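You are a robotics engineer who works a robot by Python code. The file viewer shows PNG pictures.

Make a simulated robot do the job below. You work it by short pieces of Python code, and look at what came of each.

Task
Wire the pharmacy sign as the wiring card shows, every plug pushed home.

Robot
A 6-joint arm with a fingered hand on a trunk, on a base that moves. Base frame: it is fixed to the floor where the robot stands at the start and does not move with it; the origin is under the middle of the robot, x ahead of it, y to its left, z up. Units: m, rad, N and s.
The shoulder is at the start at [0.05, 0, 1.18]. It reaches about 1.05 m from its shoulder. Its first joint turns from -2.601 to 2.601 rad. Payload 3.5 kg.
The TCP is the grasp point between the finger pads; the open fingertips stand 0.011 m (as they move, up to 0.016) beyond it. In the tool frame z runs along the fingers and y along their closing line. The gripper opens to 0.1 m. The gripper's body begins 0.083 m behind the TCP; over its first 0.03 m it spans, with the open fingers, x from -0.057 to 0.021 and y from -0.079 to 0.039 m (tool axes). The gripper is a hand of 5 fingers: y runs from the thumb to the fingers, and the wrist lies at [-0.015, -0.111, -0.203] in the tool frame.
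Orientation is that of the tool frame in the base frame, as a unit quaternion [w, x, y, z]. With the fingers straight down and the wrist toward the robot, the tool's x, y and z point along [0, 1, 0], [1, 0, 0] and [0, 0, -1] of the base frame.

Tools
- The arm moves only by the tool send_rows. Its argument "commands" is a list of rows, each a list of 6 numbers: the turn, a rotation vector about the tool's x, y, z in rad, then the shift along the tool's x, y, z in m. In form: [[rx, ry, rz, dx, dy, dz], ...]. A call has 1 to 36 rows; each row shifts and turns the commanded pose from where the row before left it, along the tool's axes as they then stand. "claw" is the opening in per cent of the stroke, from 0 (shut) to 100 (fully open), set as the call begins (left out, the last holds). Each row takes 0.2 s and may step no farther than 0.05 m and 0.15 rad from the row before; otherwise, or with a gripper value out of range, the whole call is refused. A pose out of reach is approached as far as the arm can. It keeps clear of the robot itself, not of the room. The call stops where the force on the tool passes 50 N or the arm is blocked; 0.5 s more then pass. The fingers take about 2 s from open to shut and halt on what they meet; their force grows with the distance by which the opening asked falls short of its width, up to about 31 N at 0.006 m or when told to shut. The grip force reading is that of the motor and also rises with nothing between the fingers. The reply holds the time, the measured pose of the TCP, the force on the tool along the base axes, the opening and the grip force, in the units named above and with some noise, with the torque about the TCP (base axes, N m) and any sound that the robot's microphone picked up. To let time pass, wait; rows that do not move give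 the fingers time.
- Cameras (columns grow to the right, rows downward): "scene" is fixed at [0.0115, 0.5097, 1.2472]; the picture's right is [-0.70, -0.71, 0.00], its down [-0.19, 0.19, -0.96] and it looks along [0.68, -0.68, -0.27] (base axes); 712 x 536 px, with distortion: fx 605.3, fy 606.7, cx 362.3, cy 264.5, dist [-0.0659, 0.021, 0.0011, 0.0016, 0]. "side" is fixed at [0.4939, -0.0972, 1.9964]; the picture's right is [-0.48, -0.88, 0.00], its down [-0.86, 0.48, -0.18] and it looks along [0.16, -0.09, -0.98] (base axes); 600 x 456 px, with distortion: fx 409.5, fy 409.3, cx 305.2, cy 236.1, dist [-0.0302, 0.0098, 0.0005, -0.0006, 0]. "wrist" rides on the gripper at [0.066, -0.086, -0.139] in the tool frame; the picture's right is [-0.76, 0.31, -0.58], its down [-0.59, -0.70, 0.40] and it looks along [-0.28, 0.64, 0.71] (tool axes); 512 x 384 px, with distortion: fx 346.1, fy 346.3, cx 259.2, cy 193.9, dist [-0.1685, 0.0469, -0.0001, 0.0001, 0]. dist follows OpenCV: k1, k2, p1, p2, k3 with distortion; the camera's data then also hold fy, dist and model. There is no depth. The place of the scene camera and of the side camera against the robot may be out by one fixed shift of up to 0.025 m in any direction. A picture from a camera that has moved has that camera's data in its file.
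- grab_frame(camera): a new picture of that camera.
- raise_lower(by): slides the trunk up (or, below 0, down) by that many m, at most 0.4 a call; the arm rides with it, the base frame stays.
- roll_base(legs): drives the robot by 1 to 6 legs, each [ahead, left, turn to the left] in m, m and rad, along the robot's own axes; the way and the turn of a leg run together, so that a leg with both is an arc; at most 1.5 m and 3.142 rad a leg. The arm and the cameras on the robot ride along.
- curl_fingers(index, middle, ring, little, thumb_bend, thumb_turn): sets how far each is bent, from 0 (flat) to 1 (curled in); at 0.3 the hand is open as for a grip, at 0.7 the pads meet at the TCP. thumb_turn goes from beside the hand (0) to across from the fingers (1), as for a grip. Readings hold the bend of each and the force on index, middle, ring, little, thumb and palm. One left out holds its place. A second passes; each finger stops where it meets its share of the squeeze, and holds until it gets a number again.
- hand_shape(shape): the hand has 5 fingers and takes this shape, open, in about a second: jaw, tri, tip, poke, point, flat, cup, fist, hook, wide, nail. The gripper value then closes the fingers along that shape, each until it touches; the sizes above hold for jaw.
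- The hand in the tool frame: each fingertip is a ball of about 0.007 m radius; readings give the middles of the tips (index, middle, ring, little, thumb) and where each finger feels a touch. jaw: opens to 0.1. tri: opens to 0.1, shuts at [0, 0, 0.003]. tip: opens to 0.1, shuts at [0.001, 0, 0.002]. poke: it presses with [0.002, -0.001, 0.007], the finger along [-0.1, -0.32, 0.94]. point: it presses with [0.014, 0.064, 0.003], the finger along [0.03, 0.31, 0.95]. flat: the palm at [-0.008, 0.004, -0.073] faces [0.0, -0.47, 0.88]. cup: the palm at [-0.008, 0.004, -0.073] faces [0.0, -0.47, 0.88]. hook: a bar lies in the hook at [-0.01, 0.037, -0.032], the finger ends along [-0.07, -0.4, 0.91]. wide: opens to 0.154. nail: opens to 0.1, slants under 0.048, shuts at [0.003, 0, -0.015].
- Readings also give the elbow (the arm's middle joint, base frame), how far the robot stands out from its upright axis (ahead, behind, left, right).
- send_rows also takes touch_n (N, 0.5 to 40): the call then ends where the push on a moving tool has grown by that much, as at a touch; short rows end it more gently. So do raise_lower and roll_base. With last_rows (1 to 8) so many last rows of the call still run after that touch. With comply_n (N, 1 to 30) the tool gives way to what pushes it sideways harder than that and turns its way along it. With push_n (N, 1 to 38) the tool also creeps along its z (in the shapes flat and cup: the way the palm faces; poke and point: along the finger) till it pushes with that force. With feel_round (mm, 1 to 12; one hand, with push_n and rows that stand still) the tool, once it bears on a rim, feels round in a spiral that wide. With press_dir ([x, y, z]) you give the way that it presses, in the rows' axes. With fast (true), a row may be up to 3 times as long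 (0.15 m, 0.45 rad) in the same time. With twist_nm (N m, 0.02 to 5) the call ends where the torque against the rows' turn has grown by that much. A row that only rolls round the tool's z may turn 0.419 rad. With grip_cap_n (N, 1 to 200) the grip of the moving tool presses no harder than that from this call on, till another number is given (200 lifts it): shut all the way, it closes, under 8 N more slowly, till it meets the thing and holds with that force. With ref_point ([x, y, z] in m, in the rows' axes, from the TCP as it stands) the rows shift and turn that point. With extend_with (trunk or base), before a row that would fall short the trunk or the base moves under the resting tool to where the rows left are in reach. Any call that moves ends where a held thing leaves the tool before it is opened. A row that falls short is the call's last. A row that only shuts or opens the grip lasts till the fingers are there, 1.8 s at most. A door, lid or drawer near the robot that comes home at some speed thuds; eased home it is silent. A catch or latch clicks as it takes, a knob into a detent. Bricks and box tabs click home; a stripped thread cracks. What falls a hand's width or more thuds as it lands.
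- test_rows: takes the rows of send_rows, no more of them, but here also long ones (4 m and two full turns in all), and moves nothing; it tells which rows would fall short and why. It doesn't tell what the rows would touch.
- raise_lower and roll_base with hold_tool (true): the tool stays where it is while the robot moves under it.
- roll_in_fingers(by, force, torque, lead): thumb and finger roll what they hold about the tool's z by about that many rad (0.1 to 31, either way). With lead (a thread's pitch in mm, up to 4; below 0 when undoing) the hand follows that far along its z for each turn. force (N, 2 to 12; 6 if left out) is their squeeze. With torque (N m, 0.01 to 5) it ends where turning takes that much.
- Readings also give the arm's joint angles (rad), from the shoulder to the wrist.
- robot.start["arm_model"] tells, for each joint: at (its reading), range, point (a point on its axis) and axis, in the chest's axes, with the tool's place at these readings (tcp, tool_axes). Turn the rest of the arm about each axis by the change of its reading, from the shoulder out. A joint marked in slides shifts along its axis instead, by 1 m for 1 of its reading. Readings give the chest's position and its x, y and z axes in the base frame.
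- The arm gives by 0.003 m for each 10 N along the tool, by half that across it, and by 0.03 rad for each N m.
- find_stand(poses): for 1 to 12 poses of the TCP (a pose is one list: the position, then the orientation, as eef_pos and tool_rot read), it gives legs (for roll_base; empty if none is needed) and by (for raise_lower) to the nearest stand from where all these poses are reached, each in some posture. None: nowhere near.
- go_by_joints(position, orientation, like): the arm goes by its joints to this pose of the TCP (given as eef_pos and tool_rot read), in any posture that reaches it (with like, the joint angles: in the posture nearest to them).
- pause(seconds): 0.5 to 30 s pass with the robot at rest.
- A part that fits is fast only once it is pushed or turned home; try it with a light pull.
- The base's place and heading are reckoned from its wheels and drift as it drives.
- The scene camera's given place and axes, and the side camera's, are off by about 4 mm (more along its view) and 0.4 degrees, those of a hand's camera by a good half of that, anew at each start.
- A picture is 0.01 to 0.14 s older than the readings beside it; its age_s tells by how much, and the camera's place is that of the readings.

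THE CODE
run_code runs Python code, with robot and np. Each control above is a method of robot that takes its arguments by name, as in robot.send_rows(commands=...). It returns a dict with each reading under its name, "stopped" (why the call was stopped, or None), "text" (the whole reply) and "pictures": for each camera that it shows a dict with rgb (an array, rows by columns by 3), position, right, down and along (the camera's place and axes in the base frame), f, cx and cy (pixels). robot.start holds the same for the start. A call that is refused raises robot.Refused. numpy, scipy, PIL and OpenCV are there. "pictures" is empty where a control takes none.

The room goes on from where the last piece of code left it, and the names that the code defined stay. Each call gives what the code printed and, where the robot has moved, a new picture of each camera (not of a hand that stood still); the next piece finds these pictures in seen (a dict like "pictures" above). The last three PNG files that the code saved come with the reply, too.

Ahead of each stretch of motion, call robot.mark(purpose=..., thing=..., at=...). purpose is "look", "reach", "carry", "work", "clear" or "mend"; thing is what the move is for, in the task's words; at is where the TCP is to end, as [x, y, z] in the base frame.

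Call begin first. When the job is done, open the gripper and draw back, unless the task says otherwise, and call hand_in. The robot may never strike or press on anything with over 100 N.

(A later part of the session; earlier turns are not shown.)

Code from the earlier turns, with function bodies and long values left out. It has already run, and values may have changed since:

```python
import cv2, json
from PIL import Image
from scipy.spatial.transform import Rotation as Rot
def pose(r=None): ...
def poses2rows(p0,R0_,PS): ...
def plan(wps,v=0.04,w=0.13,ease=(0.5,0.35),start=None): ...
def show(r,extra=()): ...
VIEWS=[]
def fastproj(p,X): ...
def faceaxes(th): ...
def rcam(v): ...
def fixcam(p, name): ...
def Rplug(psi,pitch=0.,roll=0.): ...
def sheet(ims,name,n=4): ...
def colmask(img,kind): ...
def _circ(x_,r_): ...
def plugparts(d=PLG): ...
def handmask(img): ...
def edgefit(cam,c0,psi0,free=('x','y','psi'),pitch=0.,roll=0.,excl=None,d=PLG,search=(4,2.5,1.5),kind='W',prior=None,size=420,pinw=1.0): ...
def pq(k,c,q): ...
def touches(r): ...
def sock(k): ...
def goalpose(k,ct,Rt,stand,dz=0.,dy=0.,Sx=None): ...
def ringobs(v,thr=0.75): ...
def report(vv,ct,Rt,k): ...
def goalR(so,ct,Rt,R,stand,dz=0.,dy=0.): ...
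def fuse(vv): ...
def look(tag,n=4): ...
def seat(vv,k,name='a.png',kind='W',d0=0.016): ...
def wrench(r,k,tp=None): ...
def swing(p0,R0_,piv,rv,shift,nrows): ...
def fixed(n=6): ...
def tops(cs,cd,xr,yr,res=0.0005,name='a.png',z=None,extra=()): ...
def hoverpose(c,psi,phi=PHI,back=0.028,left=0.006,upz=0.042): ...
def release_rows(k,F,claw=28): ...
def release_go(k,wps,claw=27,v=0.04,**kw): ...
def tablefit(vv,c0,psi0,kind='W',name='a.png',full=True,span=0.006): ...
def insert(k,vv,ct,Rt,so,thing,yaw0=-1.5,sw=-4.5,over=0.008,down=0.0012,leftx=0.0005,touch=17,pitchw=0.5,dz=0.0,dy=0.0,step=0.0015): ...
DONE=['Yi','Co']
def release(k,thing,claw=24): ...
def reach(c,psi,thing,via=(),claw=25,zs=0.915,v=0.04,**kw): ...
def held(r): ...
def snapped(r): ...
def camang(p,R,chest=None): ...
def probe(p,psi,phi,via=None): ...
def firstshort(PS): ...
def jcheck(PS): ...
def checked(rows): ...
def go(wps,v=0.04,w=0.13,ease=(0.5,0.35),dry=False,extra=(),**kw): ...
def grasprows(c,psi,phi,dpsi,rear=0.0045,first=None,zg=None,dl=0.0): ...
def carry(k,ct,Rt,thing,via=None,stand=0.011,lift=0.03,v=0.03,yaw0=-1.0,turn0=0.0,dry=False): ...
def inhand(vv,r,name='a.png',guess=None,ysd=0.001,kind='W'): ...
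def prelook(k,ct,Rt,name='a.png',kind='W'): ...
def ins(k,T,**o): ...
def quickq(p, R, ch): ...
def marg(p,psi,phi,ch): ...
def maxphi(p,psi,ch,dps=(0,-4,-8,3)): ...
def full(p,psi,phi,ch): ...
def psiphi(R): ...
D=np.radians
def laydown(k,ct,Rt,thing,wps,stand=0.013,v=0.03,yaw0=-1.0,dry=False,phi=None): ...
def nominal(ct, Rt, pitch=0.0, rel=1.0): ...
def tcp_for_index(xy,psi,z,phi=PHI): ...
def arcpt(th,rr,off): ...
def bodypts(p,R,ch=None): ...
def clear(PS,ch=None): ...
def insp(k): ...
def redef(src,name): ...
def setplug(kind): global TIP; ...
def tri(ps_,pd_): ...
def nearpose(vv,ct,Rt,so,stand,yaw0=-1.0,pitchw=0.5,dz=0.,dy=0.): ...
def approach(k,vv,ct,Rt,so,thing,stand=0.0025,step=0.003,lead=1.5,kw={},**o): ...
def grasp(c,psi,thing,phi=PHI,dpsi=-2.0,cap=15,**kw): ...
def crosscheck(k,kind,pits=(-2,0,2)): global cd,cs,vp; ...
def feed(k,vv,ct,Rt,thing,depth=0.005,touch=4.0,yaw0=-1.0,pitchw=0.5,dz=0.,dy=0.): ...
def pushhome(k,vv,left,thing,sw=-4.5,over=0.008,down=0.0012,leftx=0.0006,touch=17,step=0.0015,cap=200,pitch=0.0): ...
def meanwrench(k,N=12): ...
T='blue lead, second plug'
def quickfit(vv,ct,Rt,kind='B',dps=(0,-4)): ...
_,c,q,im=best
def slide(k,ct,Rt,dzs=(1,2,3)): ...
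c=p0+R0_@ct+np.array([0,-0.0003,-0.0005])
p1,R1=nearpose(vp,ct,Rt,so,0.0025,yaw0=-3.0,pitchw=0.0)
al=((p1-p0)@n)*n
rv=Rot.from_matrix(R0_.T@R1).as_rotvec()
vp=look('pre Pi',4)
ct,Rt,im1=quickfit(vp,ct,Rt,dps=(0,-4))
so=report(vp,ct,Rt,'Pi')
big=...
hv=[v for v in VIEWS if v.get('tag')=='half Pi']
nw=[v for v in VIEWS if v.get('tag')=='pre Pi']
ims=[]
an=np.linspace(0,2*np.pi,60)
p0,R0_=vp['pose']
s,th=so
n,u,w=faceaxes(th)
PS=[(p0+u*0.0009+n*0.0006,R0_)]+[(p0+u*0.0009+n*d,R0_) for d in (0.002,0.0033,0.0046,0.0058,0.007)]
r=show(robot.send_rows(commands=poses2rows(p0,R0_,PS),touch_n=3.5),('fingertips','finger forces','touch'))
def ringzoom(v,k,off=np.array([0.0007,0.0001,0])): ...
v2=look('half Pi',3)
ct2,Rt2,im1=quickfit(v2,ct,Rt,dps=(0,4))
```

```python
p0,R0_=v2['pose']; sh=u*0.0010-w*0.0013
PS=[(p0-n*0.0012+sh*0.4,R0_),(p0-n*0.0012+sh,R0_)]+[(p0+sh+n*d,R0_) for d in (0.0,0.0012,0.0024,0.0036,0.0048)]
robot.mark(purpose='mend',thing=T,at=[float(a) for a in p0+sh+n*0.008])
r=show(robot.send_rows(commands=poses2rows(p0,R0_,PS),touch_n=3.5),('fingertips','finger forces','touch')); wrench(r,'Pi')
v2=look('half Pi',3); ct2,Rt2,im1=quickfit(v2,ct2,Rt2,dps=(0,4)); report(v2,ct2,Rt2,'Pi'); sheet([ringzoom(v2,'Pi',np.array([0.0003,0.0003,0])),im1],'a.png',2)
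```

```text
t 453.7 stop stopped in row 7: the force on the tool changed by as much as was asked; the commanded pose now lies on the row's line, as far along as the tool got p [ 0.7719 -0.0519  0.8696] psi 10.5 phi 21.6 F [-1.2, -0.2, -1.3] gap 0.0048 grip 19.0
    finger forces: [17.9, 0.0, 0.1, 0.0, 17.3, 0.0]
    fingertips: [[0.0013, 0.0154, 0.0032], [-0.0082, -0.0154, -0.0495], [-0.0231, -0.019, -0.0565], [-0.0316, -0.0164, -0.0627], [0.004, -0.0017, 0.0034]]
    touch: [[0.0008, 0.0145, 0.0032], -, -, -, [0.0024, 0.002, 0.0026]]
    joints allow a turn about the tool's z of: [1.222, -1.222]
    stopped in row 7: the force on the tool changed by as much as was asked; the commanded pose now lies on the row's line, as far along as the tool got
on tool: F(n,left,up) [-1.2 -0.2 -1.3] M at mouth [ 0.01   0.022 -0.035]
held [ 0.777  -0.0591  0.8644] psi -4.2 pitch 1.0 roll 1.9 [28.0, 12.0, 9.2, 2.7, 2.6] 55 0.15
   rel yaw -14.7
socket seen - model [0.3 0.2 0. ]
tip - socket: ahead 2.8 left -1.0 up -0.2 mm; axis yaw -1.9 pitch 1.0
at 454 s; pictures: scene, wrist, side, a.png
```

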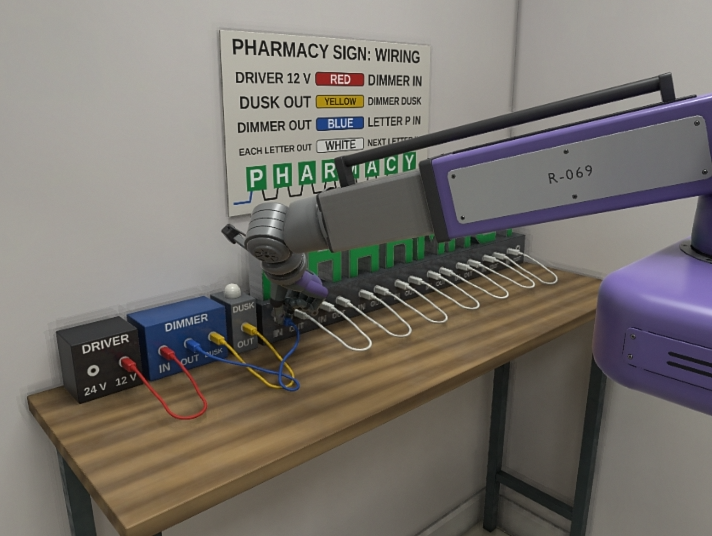

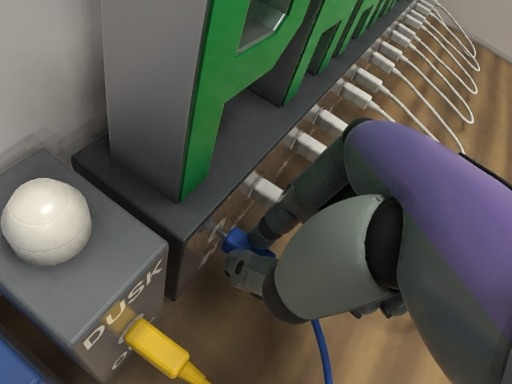

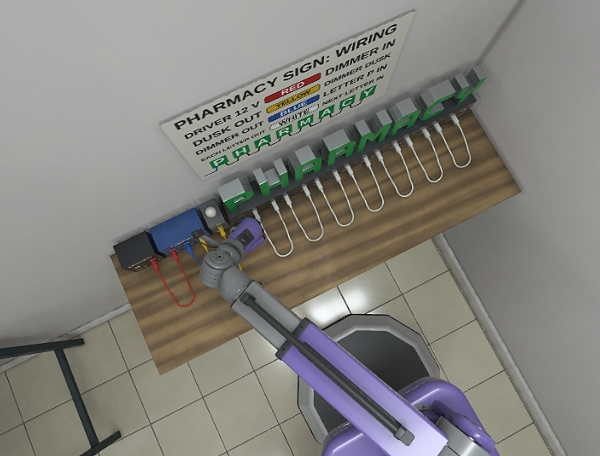

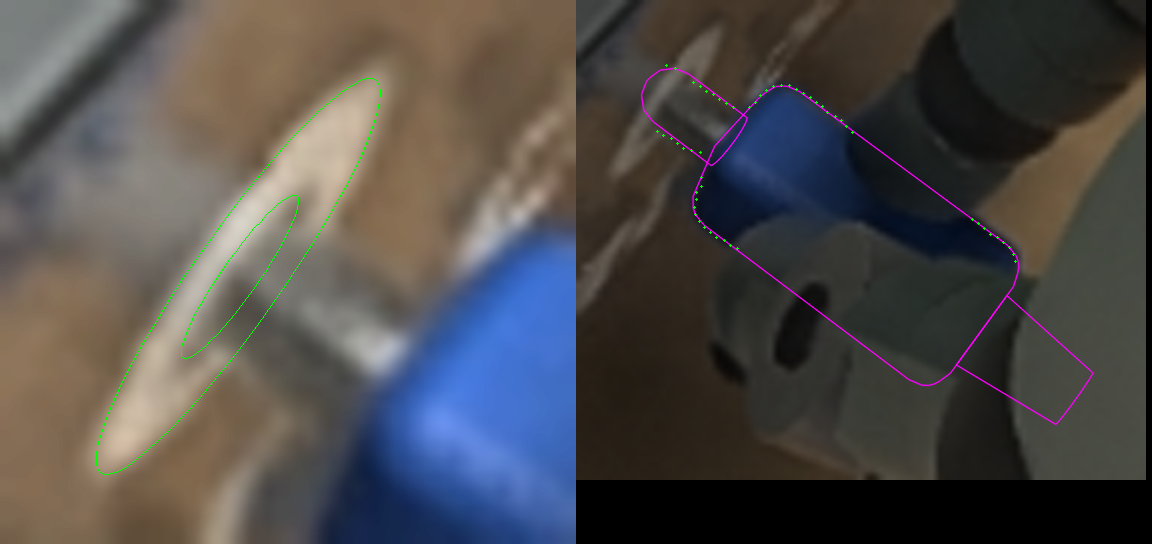

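```python
r=pushhome('Pi',v2,0.0063,T,sw=-4.5,over=0.007,pitch=0.5,leftx=0.0003,down=0.0012,step=0.0019); print(DONE,len(DONE))
```

```text
t 455.5 stop None p [ 0.7817 -0.0513  0.8702] psi 6.0 phi 22.4 F [-13.8, 0.9, 2.6] gap 0.0041 grip 30.4
    finger forces: [28.5, 0.0, 0.0, 0.0, 29.8, 0.0]
    fingertips: [[0.0013, 0.0154, 0.0032], [-0.0082, -0.0154, -0.0495], [-0.0231, -0.019, -0.0565], [-0.0316, -0.0164, -0.0627], [0.0033, -0.0007, 0.0022]]
    touch: [[0.0013, 0.0141, 0.0025], -, -, -, [0.0016, 0.0032, 0.002]]
    joints allow a turn about the tool's z of: [1.222, -1.396]
    heard: snap
on tool: F(n,left,up) [-13.8   0.4   2.6] M at mouth [-0.022 -0.002 -0.015]
['Yi', 'Co', 'Ci', 'A2o', 'A2i', 'Mo', 'Mi', 'Ro', 'Ri', 'A1o', 'A1i', 'Ho', 'KOUT', 'DDUSK', 'Hi', 'Po', 'DOUT', 'DIN', '12V', 'Pi'] 20
at 456 s; pictures: scene, wrist, side, b.png
```

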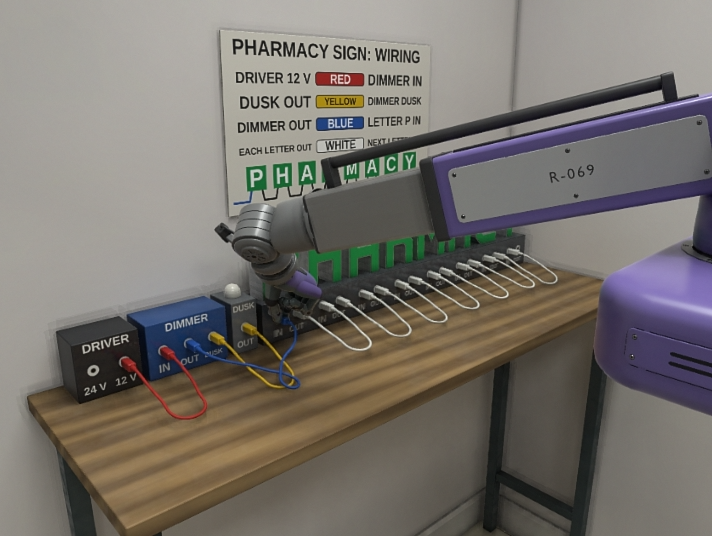

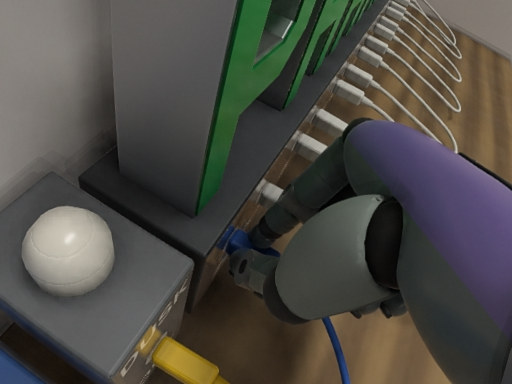

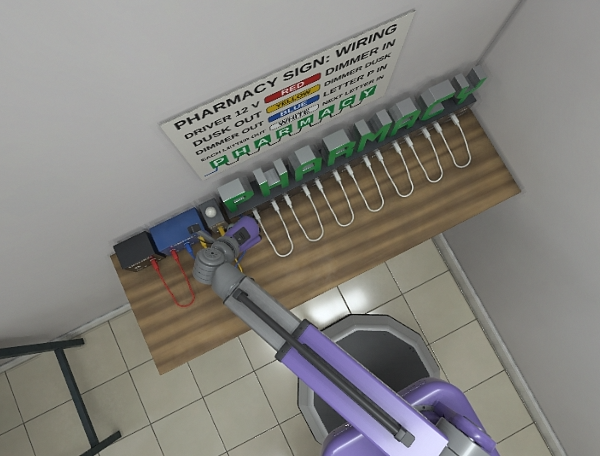

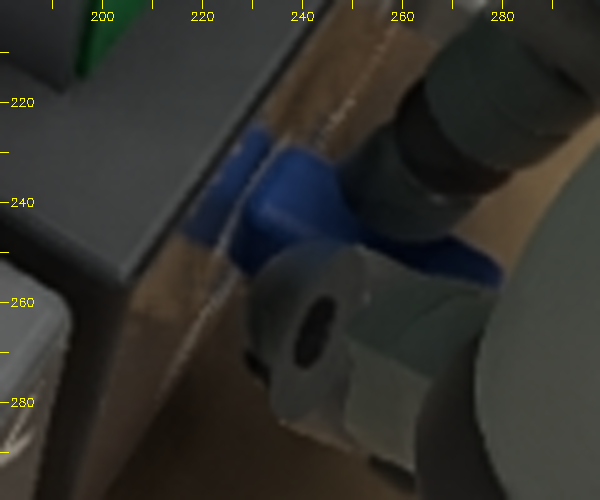

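```python
r=release('Pi',T,claw=25)
vr=look('released Pi',6); Image.fromarray(np.clip(cv2.resize(vr['rgb'][0:384,100:470],None,fx=3,fy=3,interpolation=cv2.INTER_CUBIC)*1.3,0,255).astype(np.uint8)).save('a.png')
p0,R0_=pose(); ps,ph=psiphi(R0_)
wps=[[0.755,-0.052,0.935,ps+D(3),ph],[0.70,-0.01,0.99,D(15),D(24)],[0.655,0.05,1.02,D(22),D(24)]]
PS=plan(wps)[1]; print(clear(PS),jcheck(PS)); assert jcheck(PS)[0][0]>0
robot.mark(purpose='clear',thing='pharmacy sign',at=[0.655,0.05,1.02])
r=go(wps,claw=60,v=0.035)
```

```text
t 457.0 stop None p [ 0.7726 -0.057   0.8849] psi 6.1 phi 22.5 F [1.4, -0.7, 0.3] gap 0.0275 grip 0.0
    finger forces: [0.0, 0.0, 0.0, 0.0, 0.0, 0.0]
    joints allow a turn about the tool's z of: [1.222, -1.396]
(0.0411, 'hand', 0) ((0.071, 2, array([0.655, 0.05 , 1.02 ])), array([-0.64,  1.54,  0.  ,  0.01, -0.74, -1.38,  2.04]), 0.06)
t 459.2 stop None p [0.6551 0.0515 1.02  ] psi 22.1 phi 24.0 F [0.6, 0.2, -0.5] gap 0.0594 grip 0.2
    joints allow a turn about the tool's z of: [1.222, 0.0]
at 459 s; pictures: scene, wrist, side, a.png
```

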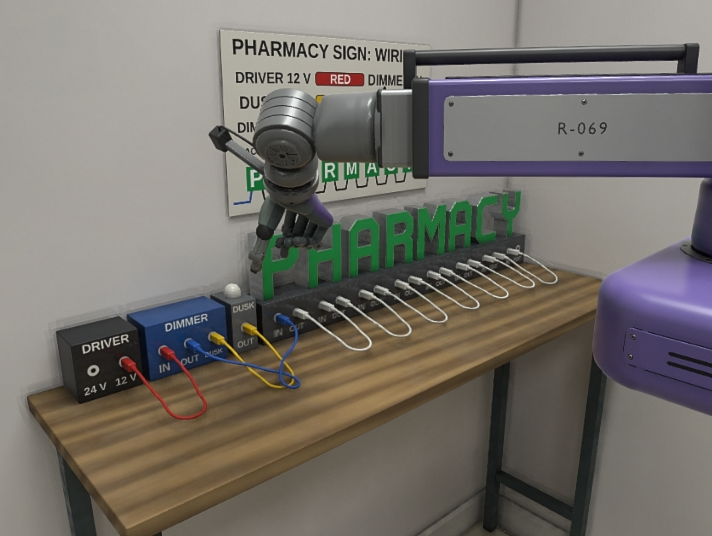

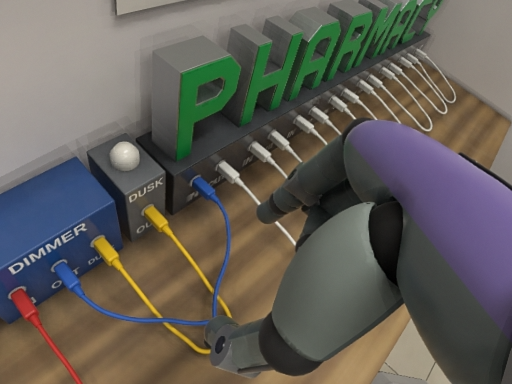

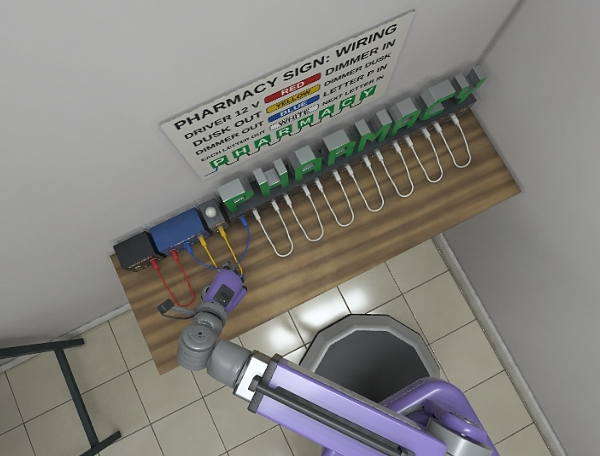

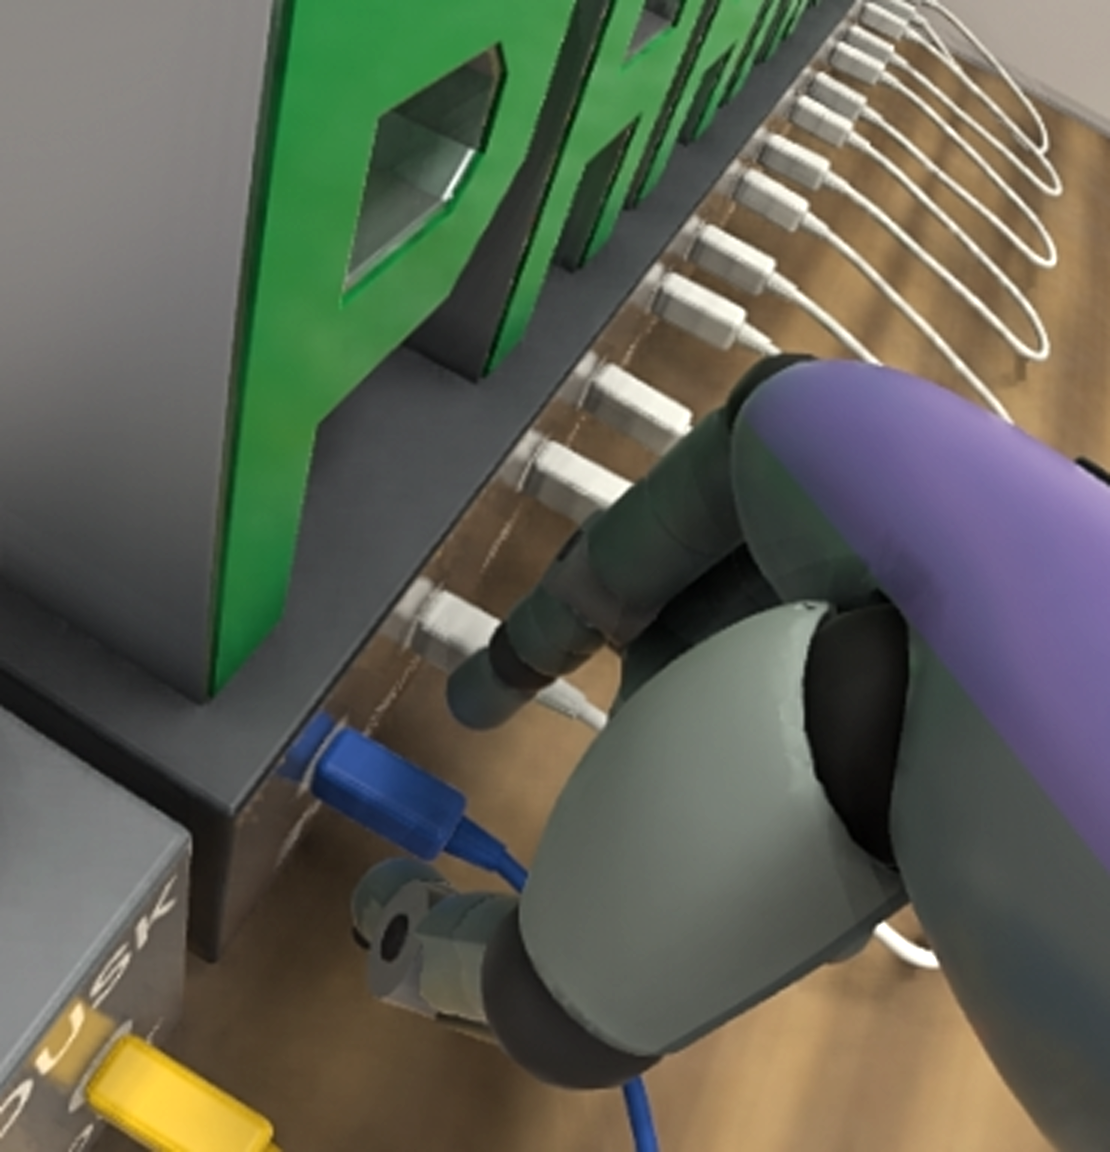

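```python
cs,cd=fixed(16); vf=look('final',8); cw=rcam(vf)
def tile(cam,k,half,sc):
    s,th=sock(k); n,u,w=faceaxes(th); c_=s-n*0.014; uv=fastproj(cam,c_[None])[0].astype(int); H,W=cam['rgb'].shape[:2]
    box=np.array([uv[0]-half,uv[1]-half,uv[0]+half,uv[1]+half])
    if box[0]<0 or box[1]<0 or box[2]>W or box[3]>H: return np.zeros((2*half*sc,2*half*sc,3),np.uint8)
    im=np.ascontiguousarray(np.clip(cv2.resize(cam['rgb'][box[1]:box[3],box[0]:box[2]],None,fx=sc,fy=sc,interpolation=cv2.INTER_CUBIC)*1.15,0,255).astype(np.uint8))
    P=plugparts()[0]; uv=(fastproj(cam,c_+P@Rplug(th).T)-box[:2]+.5)*sc-.5; cv2.polylines(im,[cv2.convexHull((uv*16).astype(np.int32))],True,(255,0,255),1,cv2.LINE_AA,4)
    cv2.putText(im,k,(4,16),cv2.FONT_HERSHEY_SIMPLEX,0.55,(0,255,0),1,cv2.LINE_AA); return im
order=['12V','DIN','DOUT','DDUSK','KOUT','Pi','Po','Hi','Ho','A1i','A1o','Ri','Ro','Mi','Mo','A2i','A2o','Ci','Co','Yi']
assert sorted(order)==sorted(DONE)
sheet([tile(cd,k,13,9) for k in order],'a.png',5); sheet([tile(cs,k,13,9) for k in order],'b.png',5)
Image.fromarray(np.clip(cv2.resize(cs['rgb'][180:430,50:580],None,fx=2.6,fy=2.6,interpolation=cv2.INTER_CUBIC)*1.15,0,255).astype(np.uint8)).save('c.png')
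```

```text
at 459 s; pictures: a.png, b.png, c.png
```

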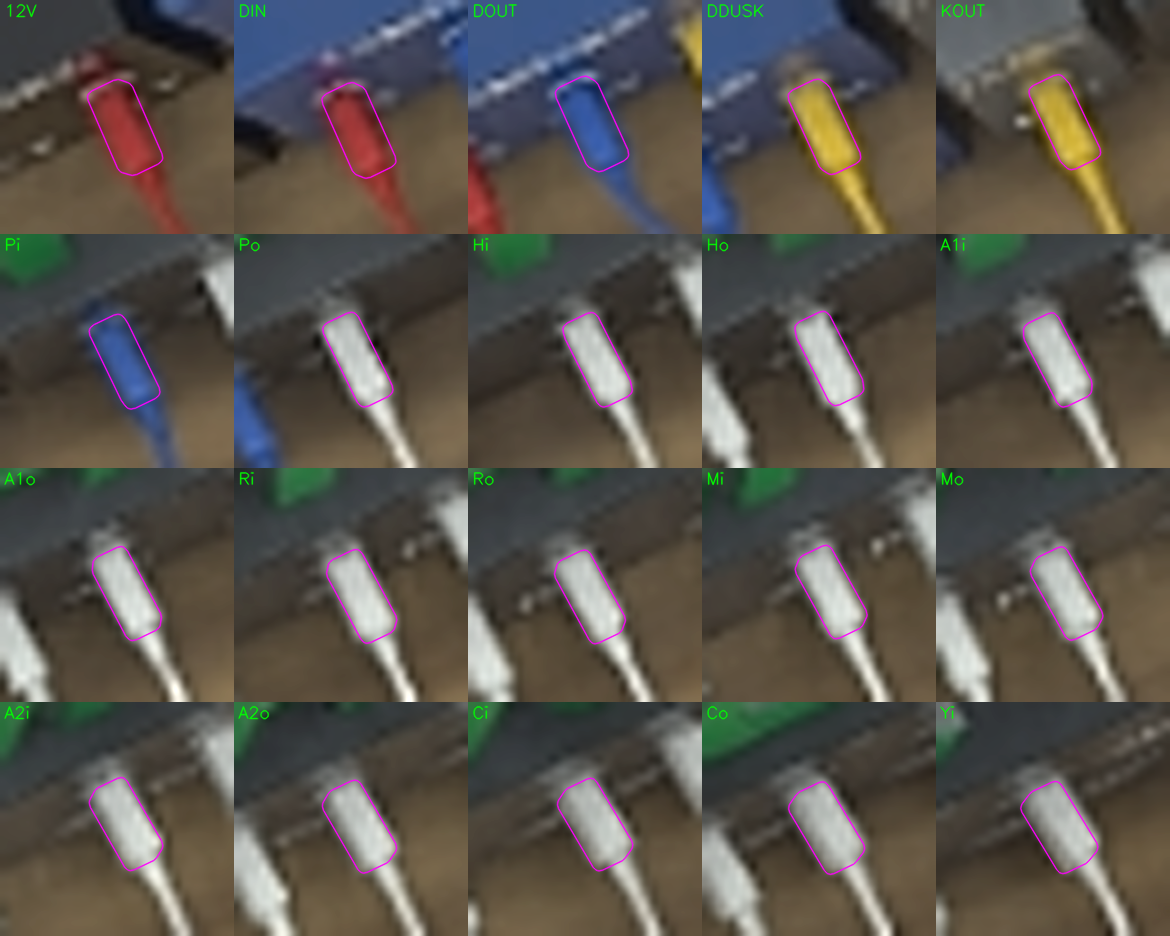

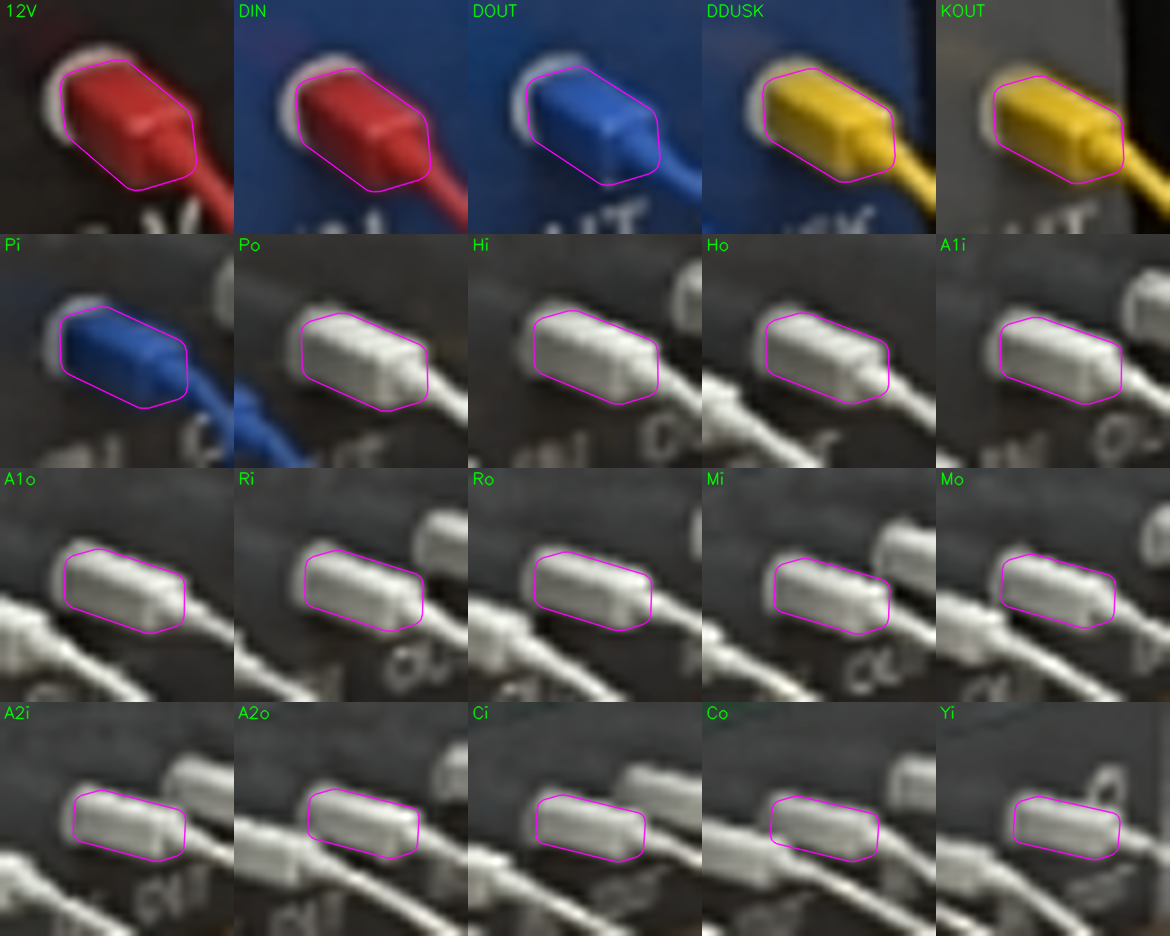

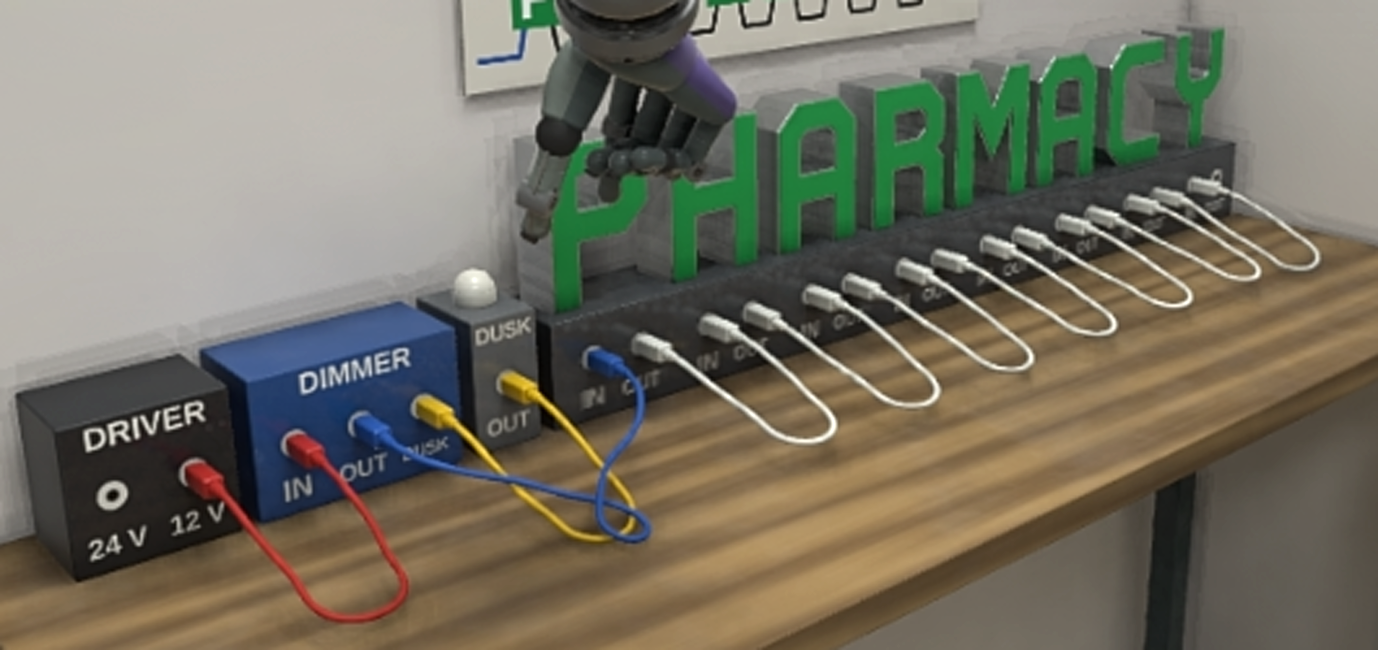

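Request:
hand_in()

```text
Handed in.
```

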